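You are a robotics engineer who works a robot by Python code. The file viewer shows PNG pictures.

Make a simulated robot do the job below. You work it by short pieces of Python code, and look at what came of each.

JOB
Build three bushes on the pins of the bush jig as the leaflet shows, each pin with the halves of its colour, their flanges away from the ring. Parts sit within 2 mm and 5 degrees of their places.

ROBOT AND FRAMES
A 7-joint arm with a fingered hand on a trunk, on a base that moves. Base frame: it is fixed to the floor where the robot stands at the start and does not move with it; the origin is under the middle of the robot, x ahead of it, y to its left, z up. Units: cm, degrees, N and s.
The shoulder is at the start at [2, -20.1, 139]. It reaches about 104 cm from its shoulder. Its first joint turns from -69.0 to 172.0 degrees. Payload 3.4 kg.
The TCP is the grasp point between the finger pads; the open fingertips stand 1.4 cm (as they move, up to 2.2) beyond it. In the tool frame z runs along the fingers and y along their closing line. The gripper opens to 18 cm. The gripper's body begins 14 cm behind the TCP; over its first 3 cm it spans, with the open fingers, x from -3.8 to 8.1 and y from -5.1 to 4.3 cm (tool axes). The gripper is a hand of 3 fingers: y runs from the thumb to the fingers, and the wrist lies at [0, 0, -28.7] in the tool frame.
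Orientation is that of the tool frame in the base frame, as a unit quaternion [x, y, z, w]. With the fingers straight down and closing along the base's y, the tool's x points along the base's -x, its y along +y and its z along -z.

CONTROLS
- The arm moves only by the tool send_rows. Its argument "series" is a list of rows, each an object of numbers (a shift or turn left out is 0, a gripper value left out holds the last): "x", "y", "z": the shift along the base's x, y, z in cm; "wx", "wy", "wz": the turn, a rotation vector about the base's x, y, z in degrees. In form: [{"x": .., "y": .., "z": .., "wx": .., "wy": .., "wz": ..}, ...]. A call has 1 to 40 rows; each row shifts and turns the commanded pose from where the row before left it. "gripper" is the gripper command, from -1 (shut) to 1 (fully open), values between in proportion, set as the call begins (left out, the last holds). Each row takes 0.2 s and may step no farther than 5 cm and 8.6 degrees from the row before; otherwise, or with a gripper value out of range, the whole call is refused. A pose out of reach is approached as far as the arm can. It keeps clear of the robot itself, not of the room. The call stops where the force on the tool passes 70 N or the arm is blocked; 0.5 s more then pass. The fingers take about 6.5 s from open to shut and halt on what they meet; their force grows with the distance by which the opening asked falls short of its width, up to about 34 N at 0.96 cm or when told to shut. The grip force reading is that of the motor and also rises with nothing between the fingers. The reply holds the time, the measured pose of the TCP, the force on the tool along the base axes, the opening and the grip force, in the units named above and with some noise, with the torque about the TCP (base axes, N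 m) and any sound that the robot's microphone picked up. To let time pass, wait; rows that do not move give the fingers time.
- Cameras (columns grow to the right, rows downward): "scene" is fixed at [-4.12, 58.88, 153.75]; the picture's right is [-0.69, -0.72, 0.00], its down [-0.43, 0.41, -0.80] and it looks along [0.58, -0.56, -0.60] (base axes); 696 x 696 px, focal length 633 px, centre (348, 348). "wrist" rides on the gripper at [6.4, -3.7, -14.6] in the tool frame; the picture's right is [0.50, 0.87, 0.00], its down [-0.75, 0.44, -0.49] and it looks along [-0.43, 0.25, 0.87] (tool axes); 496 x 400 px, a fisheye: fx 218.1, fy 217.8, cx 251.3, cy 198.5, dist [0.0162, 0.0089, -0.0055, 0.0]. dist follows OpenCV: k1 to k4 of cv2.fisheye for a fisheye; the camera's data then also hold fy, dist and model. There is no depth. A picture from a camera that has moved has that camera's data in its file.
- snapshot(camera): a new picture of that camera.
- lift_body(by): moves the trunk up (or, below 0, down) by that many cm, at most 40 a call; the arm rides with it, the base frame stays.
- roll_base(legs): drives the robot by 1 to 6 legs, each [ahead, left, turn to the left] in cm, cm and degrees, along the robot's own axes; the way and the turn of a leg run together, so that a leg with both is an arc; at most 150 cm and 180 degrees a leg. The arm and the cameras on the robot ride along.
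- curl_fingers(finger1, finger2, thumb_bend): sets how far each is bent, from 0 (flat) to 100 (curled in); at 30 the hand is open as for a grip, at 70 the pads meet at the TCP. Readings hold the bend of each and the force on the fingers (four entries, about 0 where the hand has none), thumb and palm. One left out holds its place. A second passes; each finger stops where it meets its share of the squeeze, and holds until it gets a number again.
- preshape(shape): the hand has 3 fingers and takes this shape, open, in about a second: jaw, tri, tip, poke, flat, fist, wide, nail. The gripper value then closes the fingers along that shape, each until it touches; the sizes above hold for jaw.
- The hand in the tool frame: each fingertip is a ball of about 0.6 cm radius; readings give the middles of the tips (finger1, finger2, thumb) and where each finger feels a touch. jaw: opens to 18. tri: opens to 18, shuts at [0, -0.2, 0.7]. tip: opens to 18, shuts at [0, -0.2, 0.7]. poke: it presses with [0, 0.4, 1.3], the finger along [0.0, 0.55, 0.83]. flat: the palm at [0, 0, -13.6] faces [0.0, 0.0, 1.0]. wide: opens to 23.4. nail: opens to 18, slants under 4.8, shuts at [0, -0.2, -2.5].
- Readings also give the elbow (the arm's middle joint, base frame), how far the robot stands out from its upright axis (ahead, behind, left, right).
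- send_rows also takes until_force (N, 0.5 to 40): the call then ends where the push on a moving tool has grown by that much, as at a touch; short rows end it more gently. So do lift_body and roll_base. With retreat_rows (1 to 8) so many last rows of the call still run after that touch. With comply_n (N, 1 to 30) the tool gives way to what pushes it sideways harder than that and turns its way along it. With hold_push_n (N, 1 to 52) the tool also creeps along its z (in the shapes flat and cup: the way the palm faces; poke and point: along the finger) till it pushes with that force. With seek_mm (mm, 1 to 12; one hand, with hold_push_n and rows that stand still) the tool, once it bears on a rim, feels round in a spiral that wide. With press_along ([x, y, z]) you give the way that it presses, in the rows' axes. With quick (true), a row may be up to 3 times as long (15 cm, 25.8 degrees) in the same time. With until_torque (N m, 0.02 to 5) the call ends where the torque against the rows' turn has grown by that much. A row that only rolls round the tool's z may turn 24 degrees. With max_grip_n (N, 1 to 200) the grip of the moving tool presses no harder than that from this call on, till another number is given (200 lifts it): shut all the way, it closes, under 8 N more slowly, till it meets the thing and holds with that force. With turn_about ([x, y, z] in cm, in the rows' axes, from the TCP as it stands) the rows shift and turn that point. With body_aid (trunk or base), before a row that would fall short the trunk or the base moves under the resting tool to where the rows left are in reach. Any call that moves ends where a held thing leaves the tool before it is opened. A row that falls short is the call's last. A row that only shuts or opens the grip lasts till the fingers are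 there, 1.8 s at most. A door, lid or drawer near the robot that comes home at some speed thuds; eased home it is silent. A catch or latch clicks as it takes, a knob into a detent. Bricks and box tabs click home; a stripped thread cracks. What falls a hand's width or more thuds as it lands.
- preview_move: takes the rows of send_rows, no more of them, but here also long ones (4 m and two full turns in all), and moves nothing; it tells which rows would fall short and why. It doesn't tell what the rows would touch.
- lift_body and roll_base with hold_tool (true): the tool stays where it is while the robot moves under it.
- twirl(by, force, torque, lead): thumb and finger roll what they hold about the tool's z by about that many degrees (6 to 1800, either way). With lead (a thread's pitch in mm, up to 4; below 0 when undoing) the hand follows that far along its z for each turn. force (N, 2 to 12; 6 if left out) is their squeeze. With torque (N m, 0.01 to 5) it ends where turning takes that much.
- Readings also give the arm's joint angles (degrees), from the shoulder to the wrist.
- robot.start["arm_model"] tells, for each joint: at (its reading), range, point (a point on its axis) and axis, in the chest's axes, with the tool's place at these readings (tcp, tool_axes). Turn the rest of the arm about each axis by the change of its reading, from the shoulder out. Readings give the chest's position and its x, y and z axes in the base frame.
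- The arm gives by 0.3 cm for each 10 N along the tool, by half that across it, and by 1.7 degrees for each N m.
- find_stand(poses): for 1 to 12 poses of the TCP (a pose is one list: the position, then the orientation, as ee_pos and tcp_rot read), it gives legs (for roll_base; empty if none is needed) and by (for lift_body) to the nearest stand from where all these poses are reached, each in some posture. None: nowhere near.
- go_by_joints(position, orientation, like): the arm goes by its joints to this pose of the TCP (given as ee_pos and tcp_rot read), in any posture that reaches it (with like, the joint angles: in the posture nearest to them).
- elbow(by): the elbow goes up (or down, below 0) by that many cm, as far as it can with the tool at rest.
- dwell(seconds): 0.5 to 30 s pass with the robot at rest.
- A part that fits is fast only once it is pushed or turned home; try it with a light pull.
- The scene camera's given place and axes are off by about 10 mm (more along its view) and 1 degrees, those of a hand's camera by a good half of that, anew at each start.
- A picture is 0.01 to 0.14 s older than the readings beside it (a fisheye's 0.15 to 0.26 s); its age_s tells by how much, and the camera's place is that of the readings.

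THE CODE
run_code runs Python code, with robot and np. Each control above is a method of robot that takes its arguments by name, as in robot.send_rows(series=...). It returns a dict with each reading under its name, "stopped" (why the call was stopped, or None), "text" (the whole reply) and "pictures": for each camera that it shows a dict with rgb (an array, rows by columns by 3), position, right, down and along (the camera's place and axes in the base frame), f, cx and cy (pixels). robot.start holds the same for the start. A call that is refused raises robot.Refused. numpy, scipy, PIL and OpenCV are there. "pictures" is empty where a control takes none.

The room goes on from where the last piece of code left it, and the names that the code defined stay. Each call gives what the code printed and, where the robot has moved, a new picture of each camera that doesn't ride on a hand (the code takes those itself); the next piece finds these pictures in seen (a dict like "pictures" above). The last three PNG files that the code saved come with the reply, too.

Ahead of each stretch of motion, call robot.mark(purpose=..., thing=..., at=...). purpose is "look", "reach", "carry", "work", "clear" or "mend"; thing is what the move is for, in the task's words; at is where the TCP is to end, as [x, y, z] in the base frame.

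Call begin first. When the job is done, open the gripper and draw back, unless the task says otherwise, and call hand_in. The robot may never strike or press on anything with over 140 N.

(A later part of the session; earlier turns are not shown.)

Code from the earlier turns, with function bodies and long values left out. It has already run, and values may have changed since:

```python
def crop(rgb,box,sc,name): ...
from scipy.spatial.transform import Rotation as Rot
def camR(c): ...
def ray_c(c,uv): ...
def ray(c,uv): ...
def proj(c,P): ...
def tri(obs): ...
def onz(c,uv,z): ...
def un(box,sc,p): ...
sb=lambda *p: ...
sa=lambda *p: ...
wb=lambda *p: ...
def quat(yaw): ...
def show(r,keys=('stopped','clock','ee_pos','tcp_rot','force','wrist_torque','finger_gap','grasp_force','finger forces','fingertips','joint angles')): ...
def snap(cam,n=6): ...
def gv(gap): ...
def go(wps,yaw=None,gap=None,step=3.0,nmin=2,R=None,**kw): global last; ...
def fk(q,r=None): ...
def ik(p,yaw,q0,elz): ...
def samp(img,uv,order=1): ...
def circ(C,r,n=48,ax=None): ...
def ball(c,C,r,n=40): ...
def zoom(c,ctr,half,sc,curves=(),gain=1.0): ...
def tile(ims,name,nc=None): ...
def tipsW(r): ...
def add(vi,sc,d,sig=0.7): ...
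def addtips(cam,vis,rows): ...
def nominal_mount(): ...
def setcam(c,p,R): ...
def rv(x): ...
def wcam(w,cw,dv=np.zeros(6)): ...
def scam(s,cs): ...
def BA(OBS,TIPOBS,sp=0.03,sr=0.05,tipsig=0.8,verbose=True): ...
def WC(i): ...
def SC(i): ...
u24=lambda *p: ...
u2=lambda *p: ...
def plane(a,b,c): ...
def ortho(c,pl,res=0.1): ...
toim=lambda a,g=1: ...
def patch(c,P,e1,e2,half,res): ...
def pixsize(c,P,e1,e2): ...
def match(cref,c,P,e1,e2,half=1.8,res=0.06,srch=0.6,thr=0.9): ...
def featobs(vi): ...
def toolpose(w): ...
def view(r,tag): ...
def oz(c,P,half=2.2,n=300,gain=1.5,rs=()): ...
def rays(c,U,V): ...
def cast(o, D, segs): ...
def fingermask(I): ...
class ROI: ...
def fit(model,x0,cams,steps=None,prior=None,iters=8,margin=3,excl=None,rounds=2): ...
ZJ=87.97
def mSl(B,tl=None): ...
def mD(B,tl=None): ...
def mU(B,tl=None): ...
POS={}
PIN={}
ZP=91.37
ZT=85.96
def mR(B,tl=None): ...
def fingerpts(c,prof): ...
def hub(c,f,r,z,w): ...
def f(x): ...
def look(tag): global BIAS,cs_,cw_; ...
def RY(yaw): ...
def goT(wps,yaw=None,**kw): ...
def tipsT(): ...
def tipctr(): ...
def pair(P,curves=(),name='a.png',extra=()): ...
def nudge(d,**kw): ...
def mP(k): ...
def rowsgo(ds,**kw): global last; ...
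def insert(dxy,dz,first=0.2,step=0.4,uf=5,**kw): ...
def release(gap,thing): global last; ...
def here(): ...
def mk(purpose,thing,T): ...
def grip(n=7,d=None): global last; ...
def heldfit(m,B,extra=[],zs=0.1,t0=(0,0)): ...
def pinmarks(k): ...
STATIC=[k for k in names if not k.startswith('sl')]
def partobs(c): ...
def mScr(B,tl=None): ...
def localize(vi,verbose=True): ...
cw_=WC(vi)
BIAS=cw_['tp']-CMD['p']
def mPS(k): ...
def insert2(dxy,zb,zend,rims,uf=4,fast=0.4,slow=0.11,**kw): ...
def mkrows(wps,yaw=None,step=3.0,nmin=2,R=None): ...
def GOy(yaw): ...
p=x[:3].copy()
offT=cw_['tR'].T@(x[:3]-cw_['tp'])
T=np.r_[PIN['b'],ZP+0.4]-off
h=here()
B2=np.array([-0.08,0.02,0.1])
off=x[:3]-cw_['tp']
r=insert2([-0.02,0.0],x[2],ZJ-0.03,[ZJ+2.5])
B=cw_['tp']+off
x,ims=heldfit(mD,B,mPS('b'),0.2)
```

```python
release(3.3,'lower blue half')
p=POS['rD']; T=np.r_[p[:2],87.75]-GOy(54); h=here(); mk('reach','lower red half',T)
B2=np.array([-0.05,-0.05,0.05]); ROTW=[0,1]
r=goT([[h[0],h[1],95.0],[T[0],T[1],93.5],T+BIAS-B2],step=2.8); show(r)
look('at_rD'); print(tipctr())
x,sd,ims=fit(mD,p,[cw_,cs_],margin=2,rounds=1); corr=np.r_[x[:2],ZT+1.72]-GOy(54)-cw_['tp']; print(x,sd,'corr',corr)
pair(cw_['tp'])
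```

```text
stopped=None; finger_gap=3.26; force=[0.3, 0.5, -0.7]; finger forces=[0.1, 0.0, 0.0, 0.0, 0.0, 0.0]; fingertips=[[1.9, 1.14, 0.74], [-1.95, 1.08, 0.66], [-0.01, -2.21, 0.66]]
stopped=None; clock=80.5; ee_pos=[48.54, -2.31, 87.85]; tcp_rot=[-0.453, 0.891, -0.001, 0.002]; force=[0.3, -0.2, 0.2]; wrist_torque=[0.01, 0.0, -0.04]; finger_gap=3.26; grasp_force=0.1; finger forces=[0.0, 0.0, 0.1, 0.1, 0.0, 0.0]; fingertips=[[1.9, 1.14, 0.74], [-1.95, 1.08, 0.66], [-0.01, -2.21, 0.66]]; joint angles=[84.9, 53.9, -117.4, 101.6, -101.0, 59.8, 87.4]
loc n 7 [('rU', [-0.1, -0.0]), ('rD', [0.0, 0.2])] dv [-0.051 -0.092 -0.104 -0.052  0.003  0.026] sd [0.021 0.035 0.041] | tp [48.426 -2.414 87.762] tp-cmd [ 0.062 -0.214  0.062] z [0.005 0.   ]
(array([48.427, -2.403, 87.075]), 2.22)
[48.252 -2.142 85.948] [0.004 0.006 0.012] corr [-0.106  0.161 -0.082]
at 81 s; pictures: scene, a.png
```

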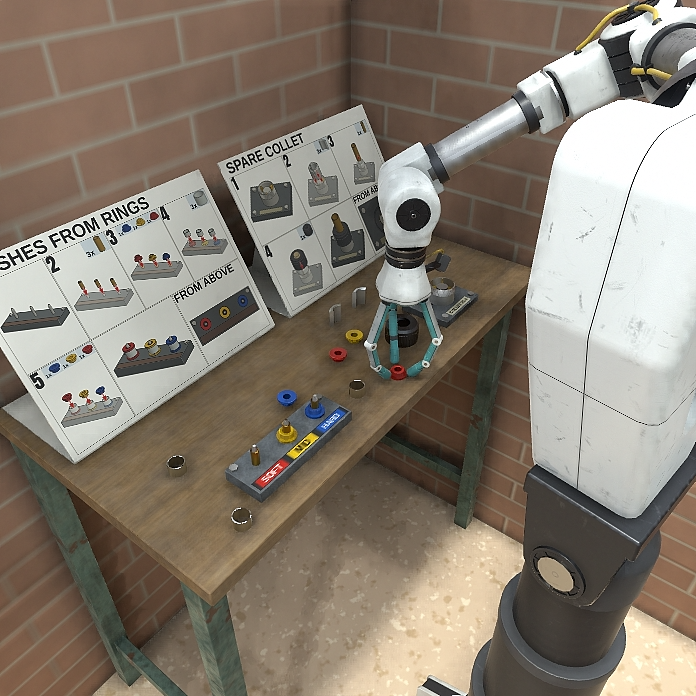

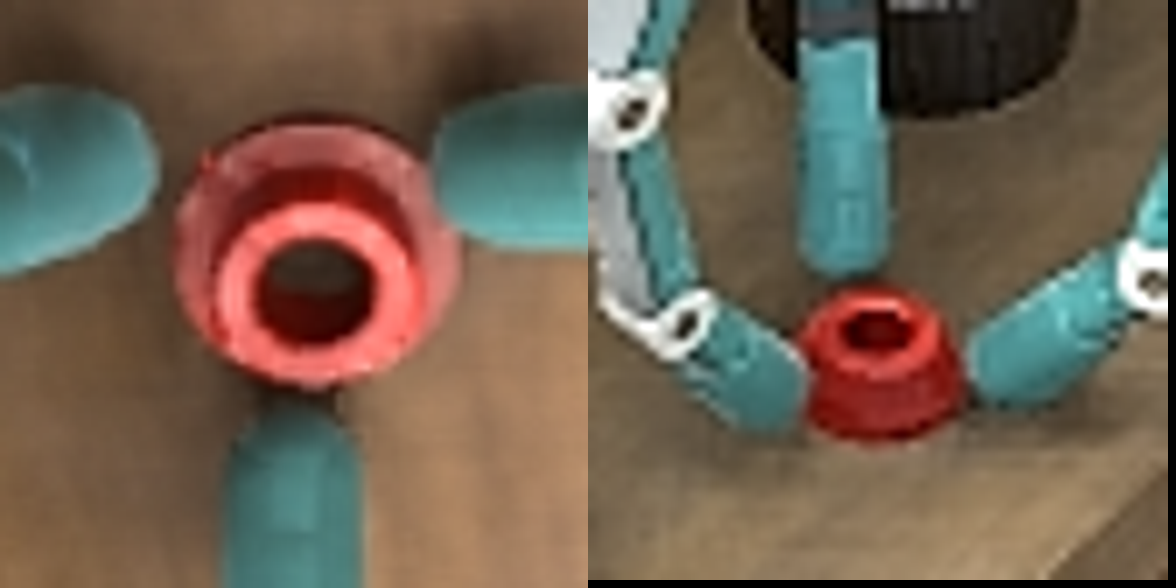

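```python
p=x[:3].copy(); STATIC.remove('rD')
r=grip(7,[-0.09,0.13,-0.1]); show(r)
look('grip_rD'); print(tipctr())
x,ims=heldfit(mD,p)
pair(cw_['tp'],name='c.png')
if min(np.array(r['finger forces'])[[0,1,4]])>4 and 1.4<r['finger_gap']<2.1 and np.hypot(*x[3:5])<6:
    off=x[:3]-cw_['tp']; print(off)
    T=np.r_[PIN['r'],ZP+0.4]-off; h=here(); mk('carry','lower red half onto the red pin',[T[0],T[1],ZJ-off[2]])
    B2=np.array([-0.1,0.02,0.15])
    r=goT([[h[0],h[1],95.2],[T[0],T[1],95.6],T+BIAS-B2],step=3.2); show(r)
    look('rD_over'); print(tipctr())
    B=cw_['tp']+off; print(B)
    x,ims=heldfit(mD,B,mPS('r'),0.1)
    pair(B,pinmarks('r')+[circ(x[:3]+[0,0,.15],1.53,24)],extra=ims); print(PIN['r'])
```

```text
stopped=None; clock=81.9; ee_pos=[48.45, -2.1, 87.82]; tcp_rot=[-0.453, 0.891, -0.001, 0.002]; force=[0.0, 0.1, 3.0]; wrist_torque=[0.04, 0.06, -0.01]; finger_gap=1.71; grasp_force=6.8; finger forces=[7.3, 8.0, 0.0, 0.0, 8.0, 0.1]; fingertips=[[1.29, 0.75, 0.66], [-1.45, 0.91, 0.72], [0.05, -1.3, 0.7]]; joint angles=[84.8, 53.8, -117.4, 101.7, -101.2, 59.7, 87.6]
loc n 8 [('yU', [-0.2, -0.0]), ('rU', [-0.2, -0.1])] dv [-0.066 -0.172 -0.121 -0.042  0.025  0.044] sd [0.025 0.028 0.03 ] | tp [48.323 -2.256 87.689] tp-cmd [ 0.05  -0.186  0.089] z [0.005 0.001]
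(array([48.233, -2.043, 86.995]), 1.51)
held [48.356 -2.053 85.947  0.656  0.949] [0.013 0.013 0.013 0.569 0.52 ]
[ 0.032  0.203 -1.742]
stopped=None; clock=86.0; ee_pos=[47.68, 27.72, 93.52]; tcp_rot=[-0.454, 0.891, -0.001, 0.002]; force=[0.1, -0.7, -0.9]; wrist_torque=[-0.02, 0.03, -0.01]; finger_gap=1.66; grasp_force=6.8; finger forces=[6.5, 7.0, 0.0, 0.1, 7.4, 0.0]; fingertips=[[1.16, 0.88, 0.64], [-1.46, 0.8, 0.85], [0.05, -1.43, 0.65]]; joint angles=[85.0, 15.3, -108.8, 93.3, -96.9, 70.3, 115.9]
loc n 3 [('bU', [-0.2, 0.1]), ('ring1', [0.4, -0.1]), ('scrR', [-3.3, -0.1])] dv [-0.104  0.073  0.037 -0.018  0.058 -0.035] sd [0.015 0.019 0.033] | tp [47.622 27.812 93.551] tp-cmd [-0.006  0.11   0.189] z [ 0.004 -0.   ]
(array([47.638, 27.959, 92.838]), 1.52)
[47.654 28.015 91.809]
held [47.67  28.029 91.828 -1.186  2.319] [0.008 0.009 0.011 0.387 0.329]
[47.56  27.925]
at 86 s; pictures: scene, c.png, a.png, b.png
```

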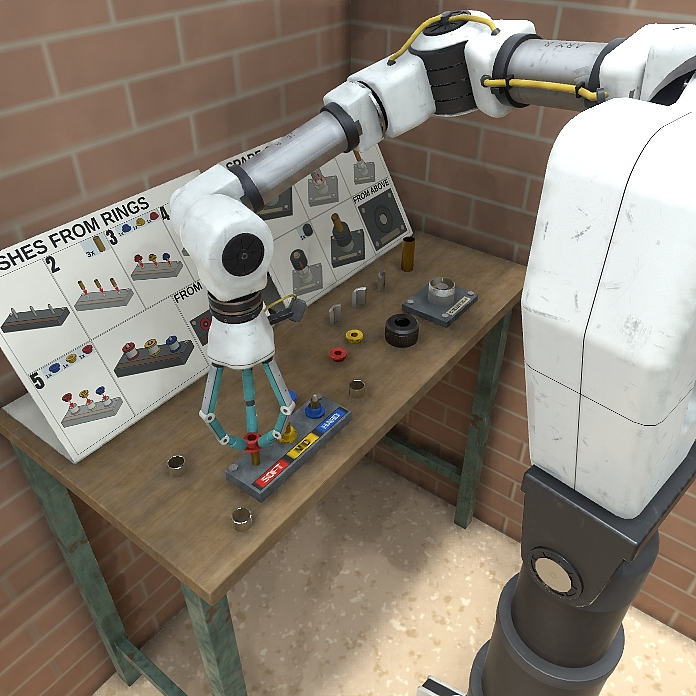

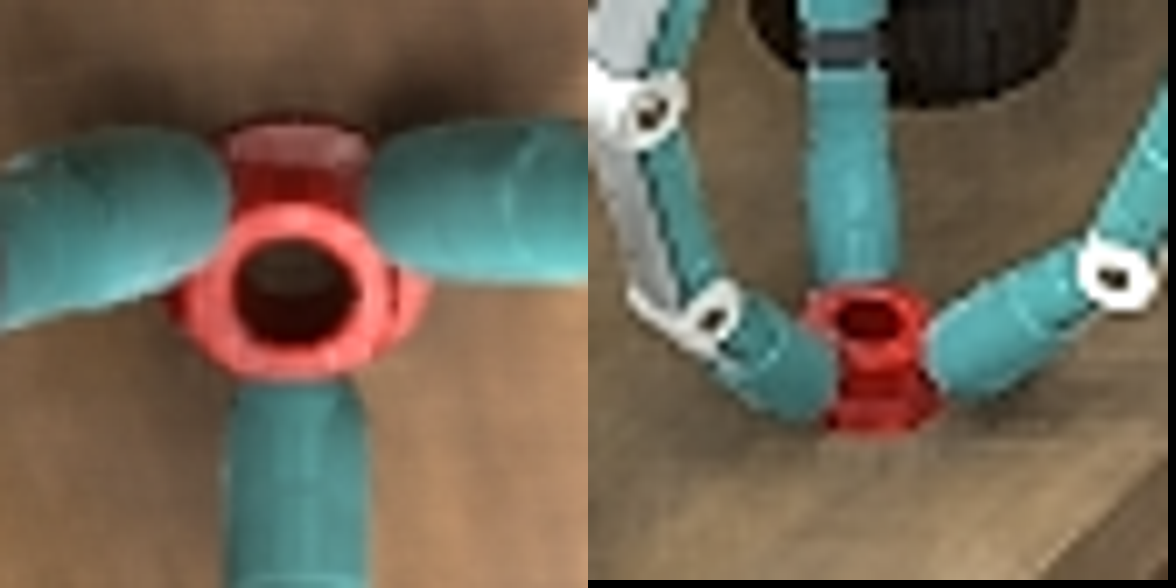

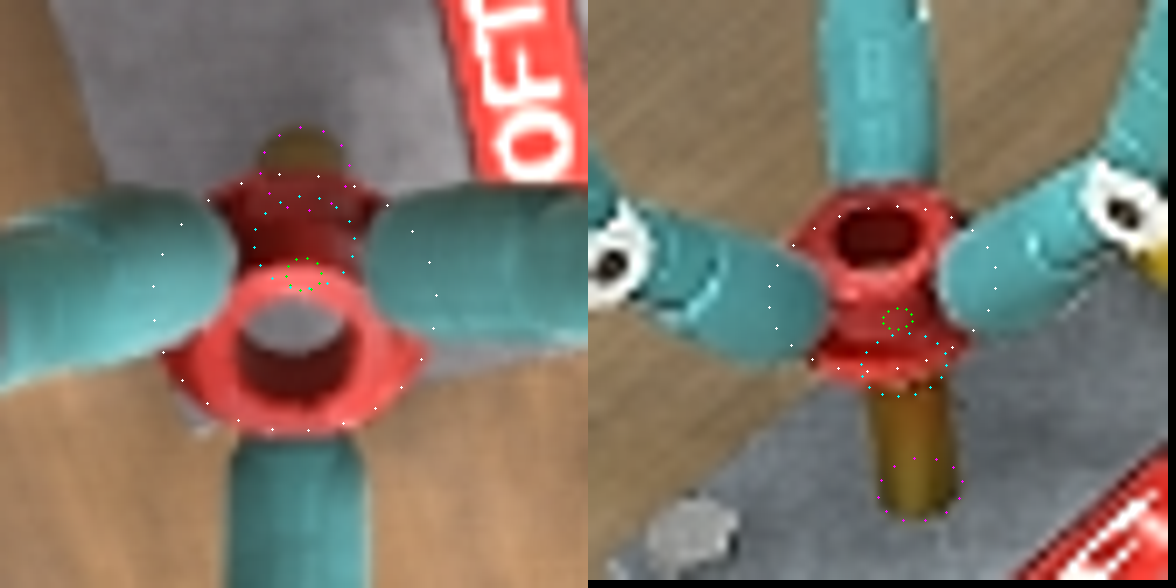

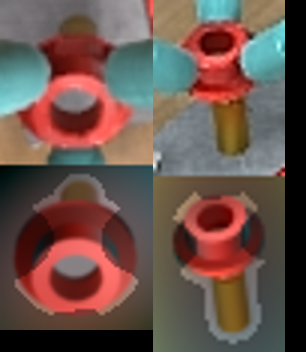

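```python
off=x[:3]-cw_['tp']
r=insert2([-0.11,-0.09],x[2],ZJ+0.0,[ZJ+2.5]); show(r)
look('rD_in'); print(tipctr()); B=cw_['tp']+off; print(B)
x,ims=heldfit(mD,B,mPS('r'),0.2)
pair(cw_['tp'],pinmarks('r'))
```

```text
stopped=None; clock=89.5; ee_pos=[47.5, 27.57, 89.76]; tcp_rot=[-0.454, 0.891, -0.001, 0.002]; force=[0.1, 0.3, 3.2]; wrist_torque=[-0.01, 0.06, 0.01]; finger_gap=1.67; grasp_force=7.3; finger forces=[8.9, 7.8, 0.1, 0.0, 7.7, 0.0]; fingertips=[[1.35, 0.76, 0.72], [-1.36, 0.91, 0.71], [0.05, -1.43, 0.65]]; joint angles=[81.7, 14.5, -110.3, 90.6, -99.4, 67.9, 115.3]
loc n 3 [('bU', [0.0, 0.2]), ('ring1', [0.3, -0.2]), ('ring2', [-0.2, 0.1])] dv [-0.012  0.055 -0.023 -0.015  0.045 -0.078] sd [0.015 0.014 0.027] | tp [47.528 27.68  89.738] tp-cmd [0.01  0.068 0.234] z [0.003 0.001]
(array([47.47 , 27.78 , 89.044]), 1.54)
[47.576 27.897 88.015]
held [47.564 27.871 88.036 -1.56  -0.871] [0.017 0.02  0.024 0.846 0.822]
at 90 s; pictures: scene, a.png
```

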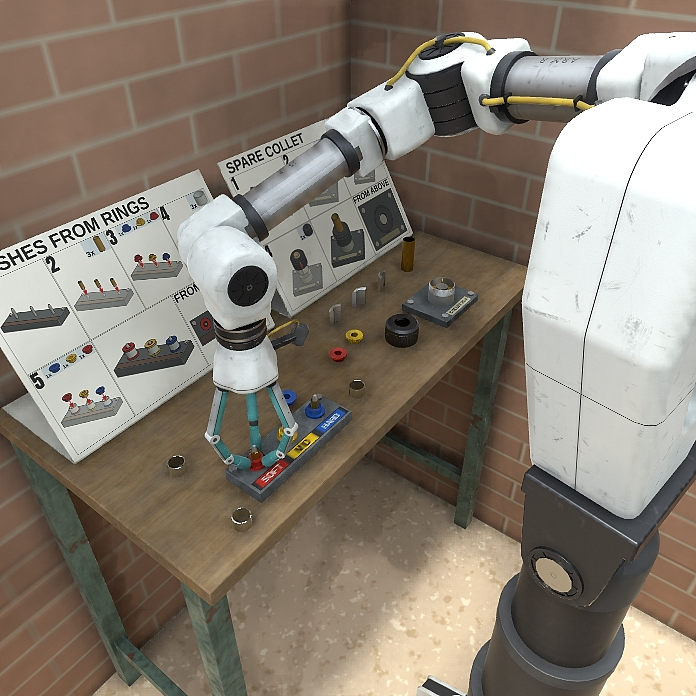

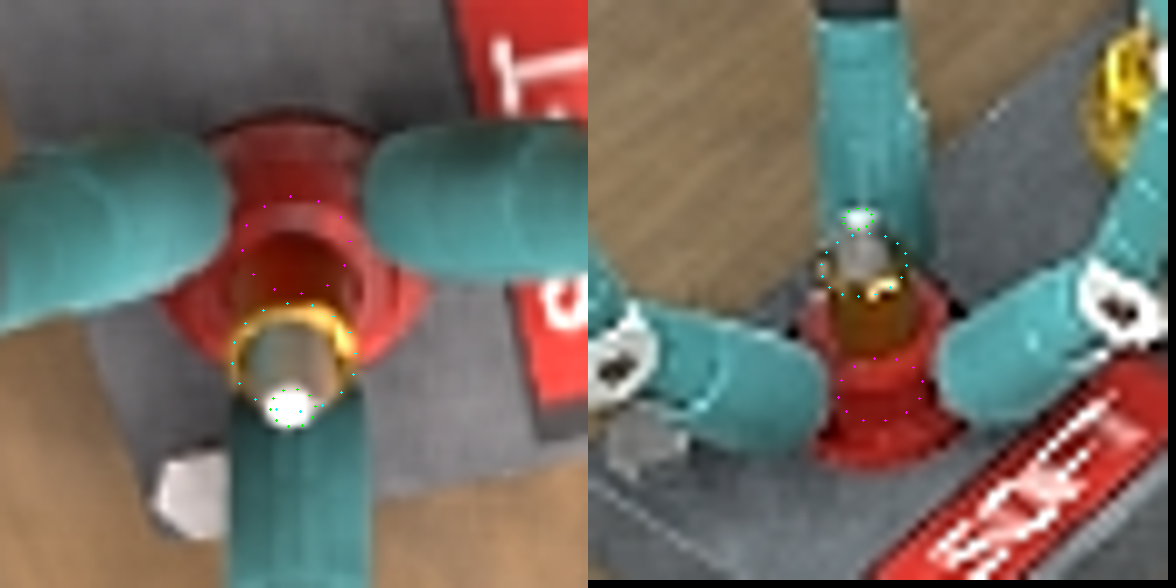

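```python
release(3.3,'lower red half')
p=POS['ring1']; T=np.r_[p[:2],87.8]-GOy(54); h=here(); mk('reach','first ring',T)
B2=np.array([-0.14,0.1,0.18])
r=goT([[h[0],h[1],94.8],[T[0],T[1],94.5],T+BIAS-B2],gap=3.7,step=2.3); show(r)
look('at_ring1'); print(tipctr())
x,sd,ims=fit(mR,p,[cw_,cs_],margin=2,rounds=1); corr=np.r_[x[:2],87.8]-GOy(54)-cw_['tp']; print(x,sd,'corr',corr)
print(fit(lambda x:[((x[0],x[1],0),None,x[2],x[2],x[3],x[4],x[5])],[*x[:2],1.27,1.12,ZT,87.72],[cw_,cs_],rounds=1)[:2])
pair(cw_['tp'])
```

```text
stopped=None; finger_gap=3.33; force=[0.9, -0.1, -0.2]; finger forces=[0.0, 0.0, 0.0, 0.0, 0.0, 0.1]; fingertips=[[2.02, 1.07, 0.77], [-2.01, 1.18, 0.7], [0.03, -2.32, 0.75]]
stopped=None; clock=93.9; ee_pos=[42.42, 34.54, 87.63]; tcp_rot=[-0.452, 0.892, -0.001, 0.001]; force=[0.3, -0.5, -0.1]; wrist_torque=[0.01, -0.01, -0.01]; finger_gap=3.66; grasp_force=0.1; finger forces=[0.1, 0.1, 0.1, 0.0, 0.1, 0.0]; fingertips=[[2.21, 1.29, 0.65], [-2.21, 1.27, 0.67], [-0.01, -2.5, 0.71]]; joint angles=[78.8, 4.3, -111.3, 88.8, -102.1, 68.1, 124.9]
loc n 3 [('ring1', [0.7, -0.0]), ('scrR', [-0.2, -0.1])] dv [-0.176 -0.005 -0.005 -0.006 -0.003  0.056] sd [0.017 0.009 0.032] | tp [42.178 34.606 87.632] tp-cmd [-0.016  0.169  0.012] z [0.003 0.001]
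(array([42.148, 34.623, 86.955]), 2.54)
[42.037 34.662 85.921] [0.002 0.004 0.007] corr [-0.073 -0.055  0.168]
(array([42.038, 34.665,  1.275,  1.121, 86.026, 87.678]), array([0.002, 0.004, 0.003, 0.003, 0.058, 0.007]))
at 94 s; pictures: scene, a.png
```

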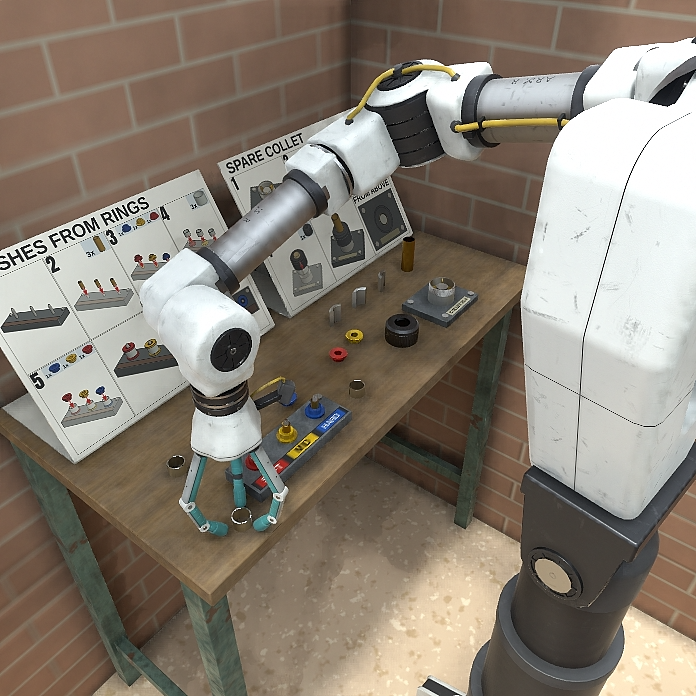

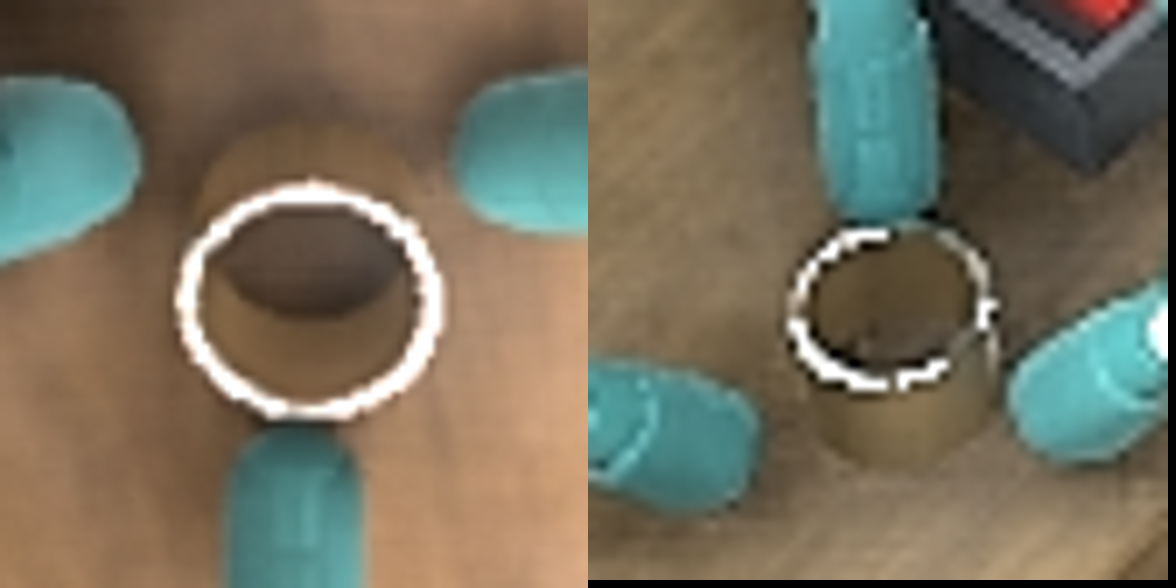

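```python
p=x[:3].copy(); STATIC.remove('ring1')
r=grip(7,[-0.06,-0.07,0.12]); show(r)
look('grip_ring1'); print(tipctr())
x,ims=heldfit(mR,p)
pair(cw_['tp'],name='c.png')
def mPSD(k): return mPS(k)+mD([*PIN[k],ZJ])
def ringmarks(k,x): 
    ax=np.r_[np.radians(x[3:5]),1]
    return [np.vstack([circ([*PIN[k],ZP],.2,10),circ([*PIN[k],ZJ+.3],1.53,24)]),circ(x[:3],1.27,24,ax),circ(x[:3]+1.76*ax,1.2,24,ax)]
def ring_over(k,B2,name):
    global x,off
    off=x[:3]-cw_['tp']; print(off)
    T=np.r_[PIN[k],ZP-0.6]-off; h=here(); mk('carry','ring onto the '+name+' half',[T[0],T[1],ZJ+0.3-off[2]])
    r=goT([[h[0],h[1],95.2],[T[0],T[1],95.6],T+BIAS-np.array(B2)],step=2.3); show(r)
    look('ring_over_'+k); print(tipctr())
    B=cw_['tp']+off; print(B)
    x,ims=heldfit(mR,B,mPSD(k),0.1)
    pair(B,ringmarks(k,x),extra=ims); print(PIN[k])
if min(np.array(r['finger forces'])[[0,1,4]])>4 and 1.9<r['finger_gap']<2.6 and np.hypot(*x[3:5])<5:
    ring_over('r',[-0.02,0.08,0.2],'red')
```

```text
stopped=None; clock=95.2; ee_pos=[42.32, 34.4, 87.89]; tcp_rot=[-0.452, 0.892, -0.001, 0.001]; force=[-0.4, -0.5, -0.2]; wrist_torque=[-0.04, -0.02, -0.01]; finger_gap=2.19; grasp_force=7.1; finger forces=[6.5, 6.7, 0.0, 0.0, 6.3, 0.0]; fingertips=[[1.53, 0.93, 0.69], [-1.5, 0.82, 0.71], [0.02, -1.5, 0.68]]; joint angles=[79.0, 4.4, -111.3, 89.1, -102.1, 68.2, 125.1]
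loc n 3 [('ring2', [-0.7, 0.8]), ('scrR', [0.0, -0.4])] dv [-0.15   0.082 -0.097  0.024 -0.03   0.028] sd [0.022 0.011 0.061] | tp [42.142 34.512 87.75 ] tp-cmd [0.008 0.145 0.01 ] z [0.005 0.001]
(array([41.982, 34.582, 87.057]), 1.67)
held [42.041 34.645 86.021 -1.417  1.376] [0.011 0.01  0.007 0.356 0.272]
[-0.1    0.133 -1.73 ]
stopped=None; clock=98.0; ee_pos=[47.81, 27.85, 92.41]; tcp_rot=[-0.453, 0.892, -0.003, 0.002]; force=[-0.4, -0.1, -0.3]; wrist_torque=[0.01, 0.0, -0.01]; finger_gap=2.15; grasp_force=7.0; finger forces=[6.9, 6.3, 0.0, 0.0, 5.9, 0.0]; fingertips=[[1.53, 0.93, 0.69], [-1.55, 0.87, 0.71], [0.02, -1.5, 0.68]]; joint angles=[84.2, 14.7, -109.3, 92.3, -97.7, 69.8, 116.0]
loc n 3 [('bU', [-0.4, 0.3]), ('scrR', [1.1, -0.3])] dv [-0.098  0.013  0.038 -0.021  0.029 -0.01 ] sd [0.014 0.021 0.035] | tp [47.691 27.822 92.465] tp-cmd [0.011 0.11  0.165] z [ 0.006 -0.004]
(array([47.537, 27.931, 91.771]), 1.69)
[47.591 27.955 90.735]
held [47.594 27.979 90.67  -1.41   1.391] [0.014 0.012 0.011 0.47  0.318]
[47.56  27.925]
at 98 s; pictures: scene, c.png, a.png, b.png
```

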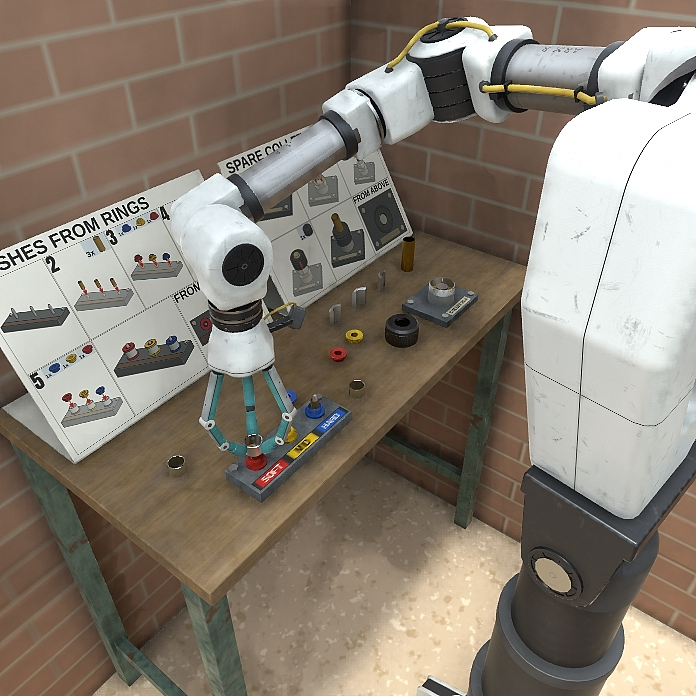

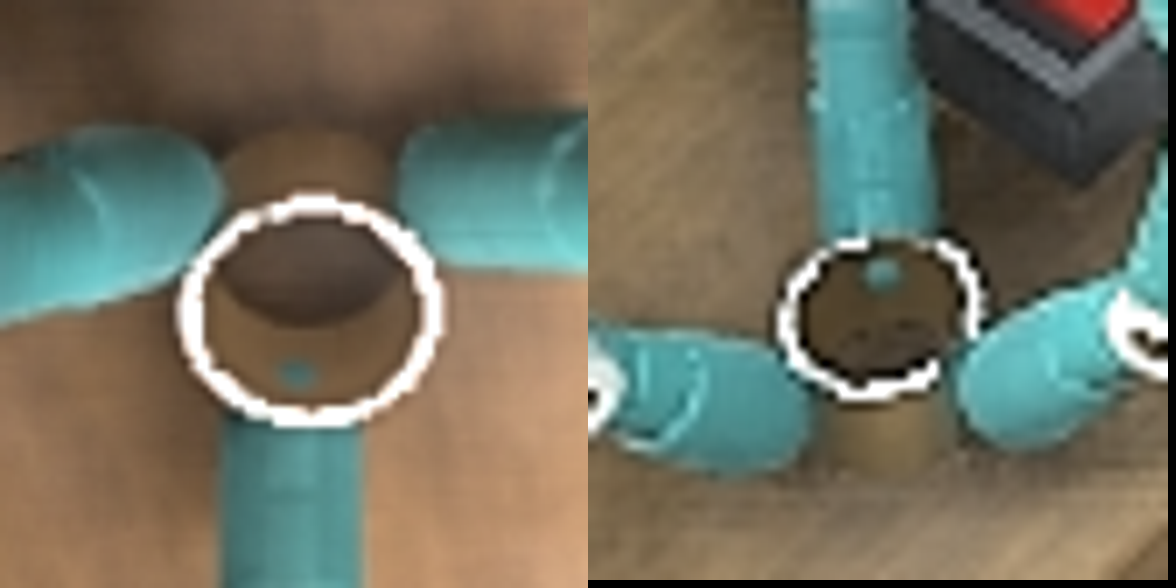

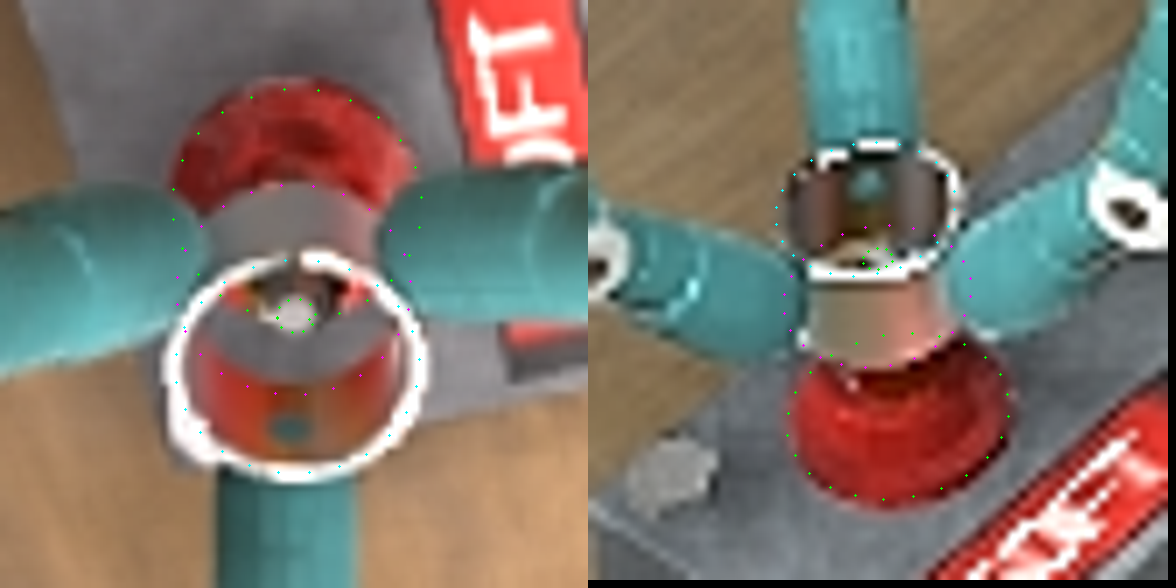

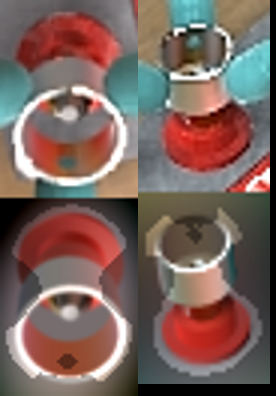

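```python
def ring_in(k,d):
    global x,off
    off=x[:3]-cw_['tp']
    r=insert2(d,x[2],ZJ+0.3,[ZJ+1.2]); show(r)
    look('ring_in_'+k); print(tipctr()); B=cw_['tp']+off; print(B)
    x,ims=heldfit(mR,B,mPSD(k),0.2)
    pair(cw_['tp'],ringmarks(k,np.r_[PIN[k],ZJ+0.3,0,0]))
ring_in('r',[-0.03,-0.05])
```

```text
stopped=None; clock=100.8; ee_pos=[47.7, 27.66, 89.99]; tcp_rot=[-0.453, 0.892, -0.003, 0.002]; force=[0.0, 0.5, 1.1]; wrist_torque=[-0.03, 0.0, 0.02]; finger_gap=2.21; grasp_force=6.8; finger forces=[7.2, 6.6, 0.0, 0.0, 6.8, 0.0]; fingertips=[[1.53, 0.93, 0.69], [-1.39, 0.88, 0.7], [0.02, -1.5, 0.68]]; joint angles=[82.1, 14.3, -110.2, 90.8, -99.4, 68.3, 115.7]
loc n 3 [('bU', [-0.0, 0.2]), ('ring2', [-0.0, 0.2])] dv [-0.082  0.06   0.043 -0.012  0.022 -0.002] sd [0.016 0.012 0.03 ] | tp [47.608 27.738 90.069] tp-cmd [-0.043  0.076  0.17 ] z [ 0.006 -0.003]
(array([47.446, 27.755, 89.379]), 1.65)
[47.51  27.895 88.275]
held [47.477 27.849 88.367  0.952  0.131] [0.013 0.015 0.011 0.446 0.399]
at 101 s; pictures: scene, a.png
```

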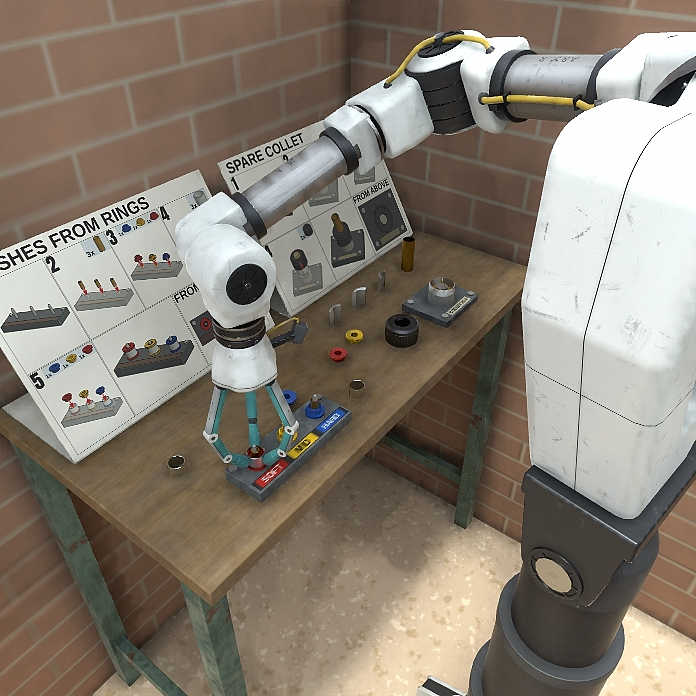

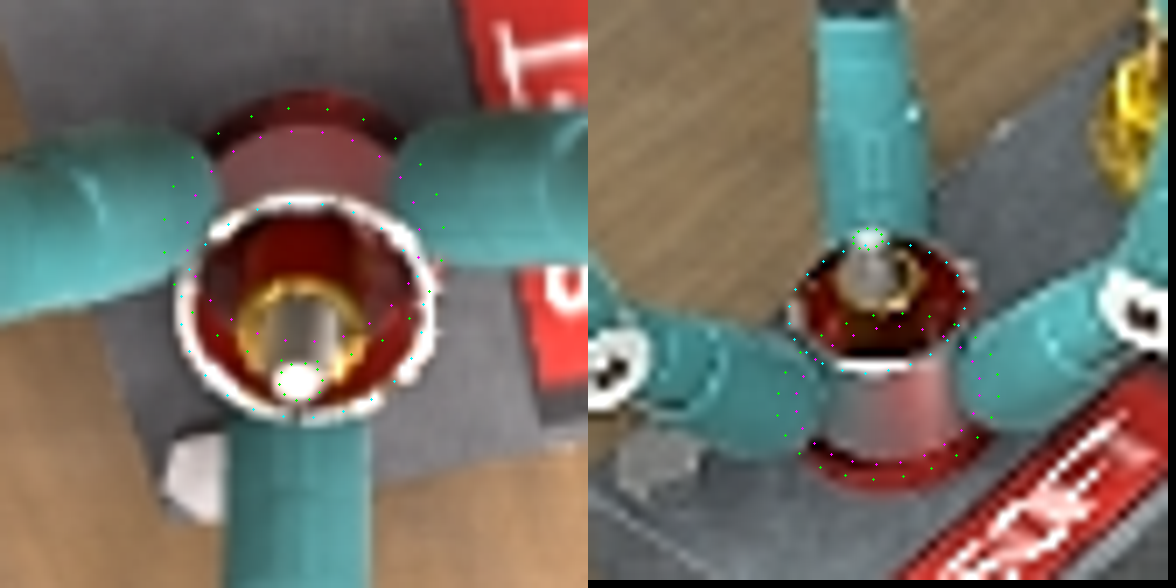

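```python
release(3.6,'ring on the red half')
p=POS['ring2']; T=np.r_[p[:2],87.8]-GOy(54); h=here(); mk('reach','second ring',T)
B2=np.array([0.05,0.16,0.1])
r=goT([[h[0],h[1],95.0],[T[0],T[1],94.5],T+BIAS-B2],step=2.5); show(r)
look('at_ring2'); print(tipctr())
x,sd,ims=fit(mR,p,[cw_,cs_],margin=2,rounds=1); corr=np.r_[x[:2],87.8]-GOy(54)-cw_['tp']; print(x,sd,'corr',corr)
pair(cw_['tp']); tile([zoom(cw_,[*PIN['r'],89],45,6,gain=1.4),zoom(cs_,[*PIN['y'],89],50,8,gain=1.3)],'b.png')
```

```text
stopped=None; finger_gap=3.59; force=[-0.4, -0.1, 0.1]; finger forces=[0.0, 0.1, 0.0, 0.0, 0.0, 0.0]; fingertips=[[2.11, 1.15, 0.76], [-2.06, 1.21, 0.65], [0.03, -2.4, 0.76]]
stopped=None; clock=105.2; ee_pos=[55.97, 35.3, 87.72]; tcp_rot=[-0.454, 0.891, -0.004, 0.003]; force=[-0.2, 0.3, -0.3]; wrist_torque=[0.01, -0.02, -0.02]; finger_gap=3.59; grasp_force=0.1; finger forces=[0.1, 0.0, 0.1, 0.0, 0.0, 0.0]; fingertips=[[2.11, 1.15, 0.76], [-2.06, 1.21, 0.65], [0.03, -2.4, 0.76]]; joint angles=[77.3, 0.8, -107.0, 63.1, -94.9, 69.1, 101.1]
loc n 1 [('ring2', [0.2, -0.1]), ('scrR', [-0.2, 0.0])] dv [-0.067  0.166 -0.029 -0.001  0.003 -0.016] sd [0.025 0.017 0.035] | tp [55.864 35.573 87.758] tp-cmd [0.099 0.104 0.058] z [ 0.009 -0.003]
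(array([55.868, 35.562, 87.034]), 2.4)
[55.761 35.754 85.938] [0.004 0.006 0.01 ] corr [-0.035  0.071  0.042]
at 105 s; pictures: scene, a.png, b.png
```

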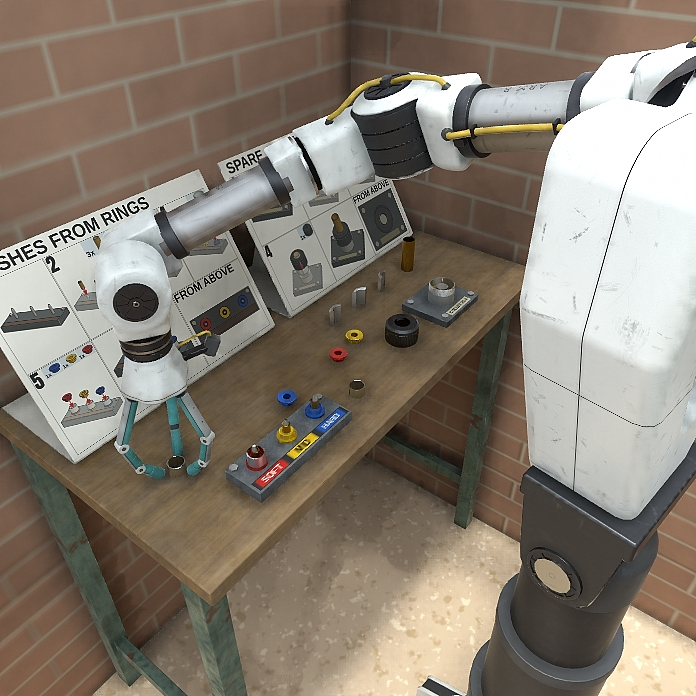

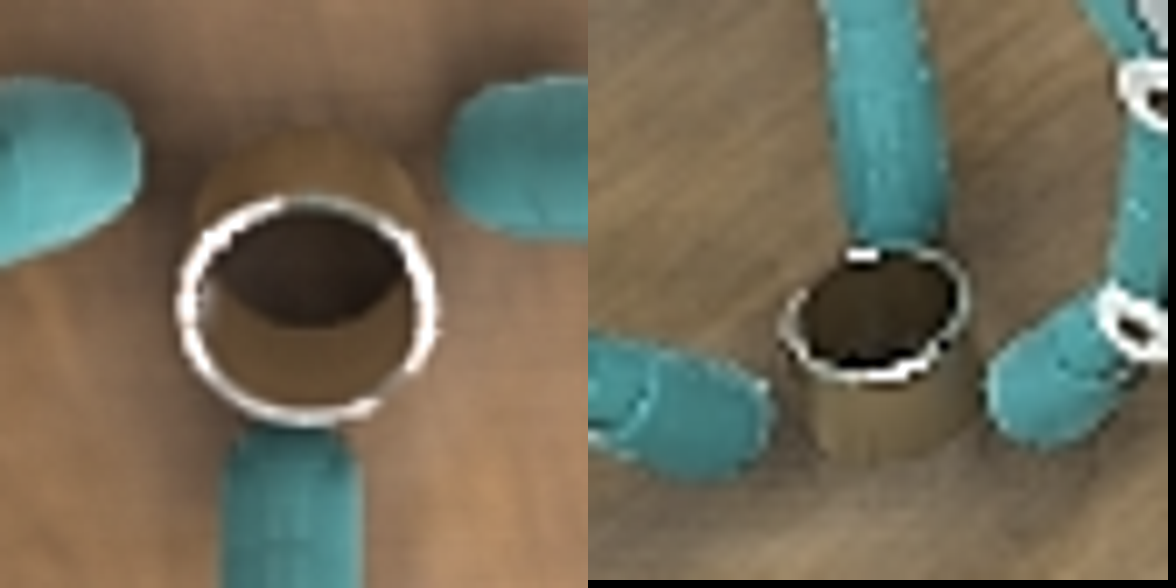

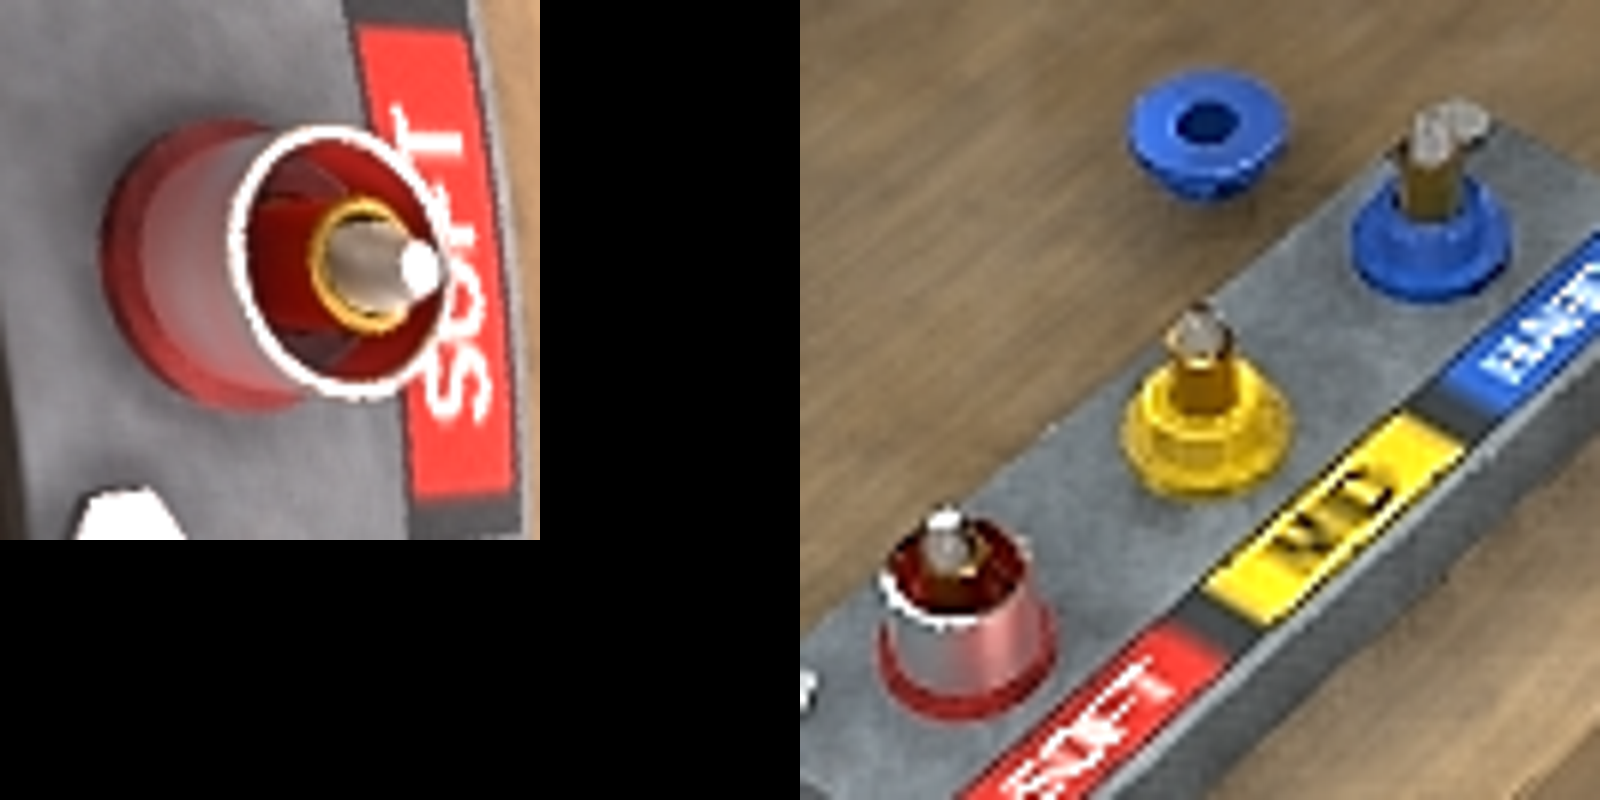

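```python
def stackfit(k,cams,upper=False):
    def m(x):
        s=mP(k)+mSl([x[0],x[1],x[2]])+mD([x[3],x[4],x[5]])+mR([x[6],x[7],x[8]])
        return s+(mU(x[9:12],x[12:14]) if upper else [])
    x0=[*PIN[k],ZJ,*PIN[k],ZJ,*PIN[k],ZJ+0.32]+([*PIN[k],ZJ+1.22,0,0] if upper else [])
    n=len(x0); x_,sd,ims=fit(m,x0,cams,steps=([.03]*12+[1,1])[:n],prior=([.15]*12+[5,5])[:n],margin=2,rounds=1)
    print(k,'offsets',(x_-x0).round(2),'sd',sd.round(2)); return x_,ims
stackfit('r',[cw_,cs_])
p=x[:3].copy(); STATIC.remove('ring2')
r=grip(7); show(r)
look('grip_ring2'); print(tipctr())
x,ims=heldfit(mR,p)
if min(np.array(r['finger forces'])[[0,1,4]])>4 and 1.9<r['finger_gap']<2.6 and np.hypot(*x[3:5])<5:
    ring_over('y',[0.0,0.04,0.15],'yellow')
else: pair(cw_['tp'])
```

```text
r offsets [ 0.02 -0.06  0.12 -0.05 -0.11  0.03 -0.1  -0.11  0.09] sd [0.01 0.01 0.02 0.01 0.01 0.02 0.   0.   0.01]
stopped=None; clock=106.7; ee_pos=[55.99, 35.29, 87.71]; tcp_rot=[-0.453, 0.891, -0.003, 0.003]; force=[0.0, -0.1, -0.1]; wrist_torque=[0.01, 0.01, -0.03]; finger_gap=2.27; grasp_force=6.4; finger forces=[6.7, 6.2, 0.0, 0.0, 5.9, 0.1]; fingertips=[[1.55, 0.85, 0.71], [-1.4, 0.94, 0.7], [-0.11, -1.58, 0.62]]; joint angles=[77.3, 0.8, -107.0, 63.1, -94.9, 69.1, 101.1]
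loc n 1 [('scrR', [0.1, 0.1])] dv [ 0.008  0.132 -0.02   0.002 -0.008 -0.007] sd [0.042 0.02  0.057] | tp [55.96  35.525 87.753] tp-cmd [0.195 0.056 0.053] z [ 0.009 -0.002]
(array([55.861, 35.537, 87.075]), 1.68)
held [55.899 35.781 86.04  -3.506 -0.211] [0.011 0.011 0.01  0.368 0.268]
[-0.061  0.256 -1.713]
stopped=None; clock=110.3; ee_pos=[48.84, 21.1, 92.36]; tcp_rot=[-0.454, 0.891, -0.004, 0.001]; force=[0.3, 0.8, -0.6]; wrist_torque=[-0.02, 0.02, -0.01]; finger_gap=2.27; grasp_force=7.0; finger forces=[7.0, 7.0, 0.0, 0.0, 5.3, 0.0]; fingertips=[[1.55, 0.85, 0.71], [-1.4, 0.94, 0.7], [-0.11, -1.58, 0.62]]; joint angles=[84.5, 23.8, -109.6, 96.7, -98.7, 69.4, 111.3]
loc n 7 [('bU', [-0.0, 0.2]), ('scrB', [-0.2, -0.0])] dv [-0.057  0.041  0.042  0.051  0.044 -0.012] sd [0.011 0.013 0.022] | tp [48.666 21.282 92.421] tp-cmd [0.085 0.057 0.088] z [ 0.005 -0.005]
(array([48.564, 21.292, 91.743]), 1.68)
[48.605 21.537 90.708]
held [48.578 21.486 90.79  -1.676  0.462] [0.013 0.012 0.009 0.432 0.345]
[48.52 21.52]
at 110 s; pictures: scene, a.png, b.png
```

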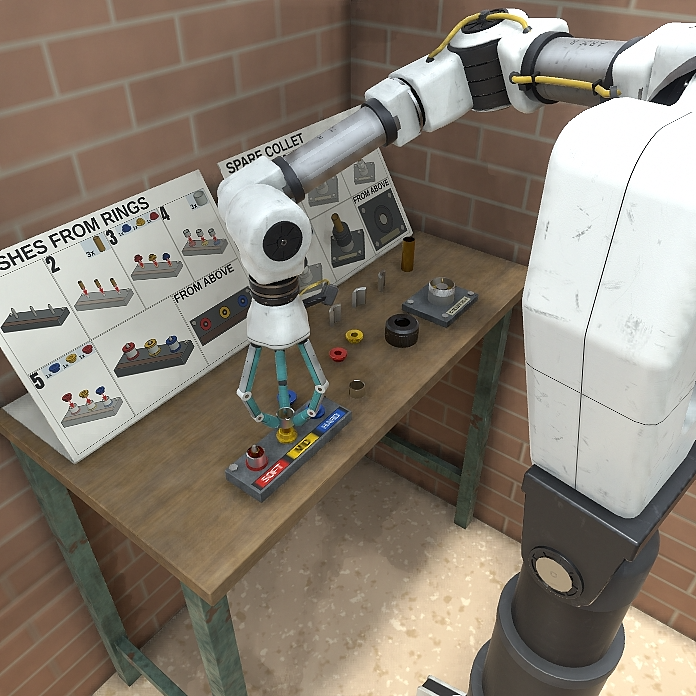

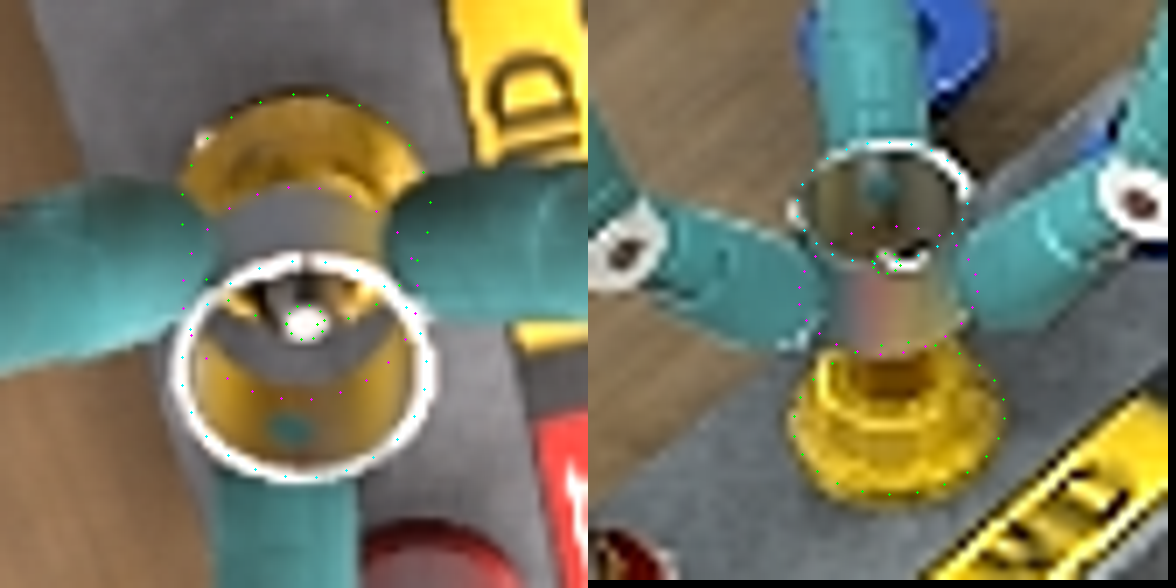

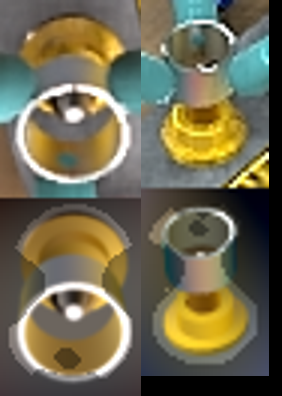

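```python
x[2]-=0.04
ring_in('y',[-0.03,0.03])
```

```text
stopped=None; clock=112.9; ee_pos=[48.66, 21.35, 90.06]; tcp_rot=[-0.454, 0.891, -0.004, 0.001]; force=[-1.2, -0.3, 0.5]; wrist_torque=[0.0, -0.01, 0.0]; finger_gap=2.13; grasp_force=6.7; finger forces=[7.2, 6.8, 0.1, 0.0, 4.5, 0.0]; fingertips=[[1.55, 0.85, 0.71], [-1.4, 0.94, 0.7], [0.01, -1.55, 0.71]]; joint angles=[83.0, 23.0, -111.3, 95.0, -99.9, 67.2, 111.3]
loc n 6 [('bU', [0.0, -0.1]), ('scrB', [-0.2, -0.1])] dv [-0.093 -0.111  0.032  0.012  0.006  0.014] sd [0.008 0.012 0.022] | tp [48.594 21.306 90.042] tp-cmd [0.044 0.051 0.189] z [ 0.005 -0.005]
(array([48.473, 21.33 , 89.335]), 1.67)
[48.507 21.51  88.372]
held [48.471 21.5   88.421  0.584 -0.18 ] [0.017 0.019 0.016 0.564 0.473]
at 113 s; pictures: scene, a.png
```

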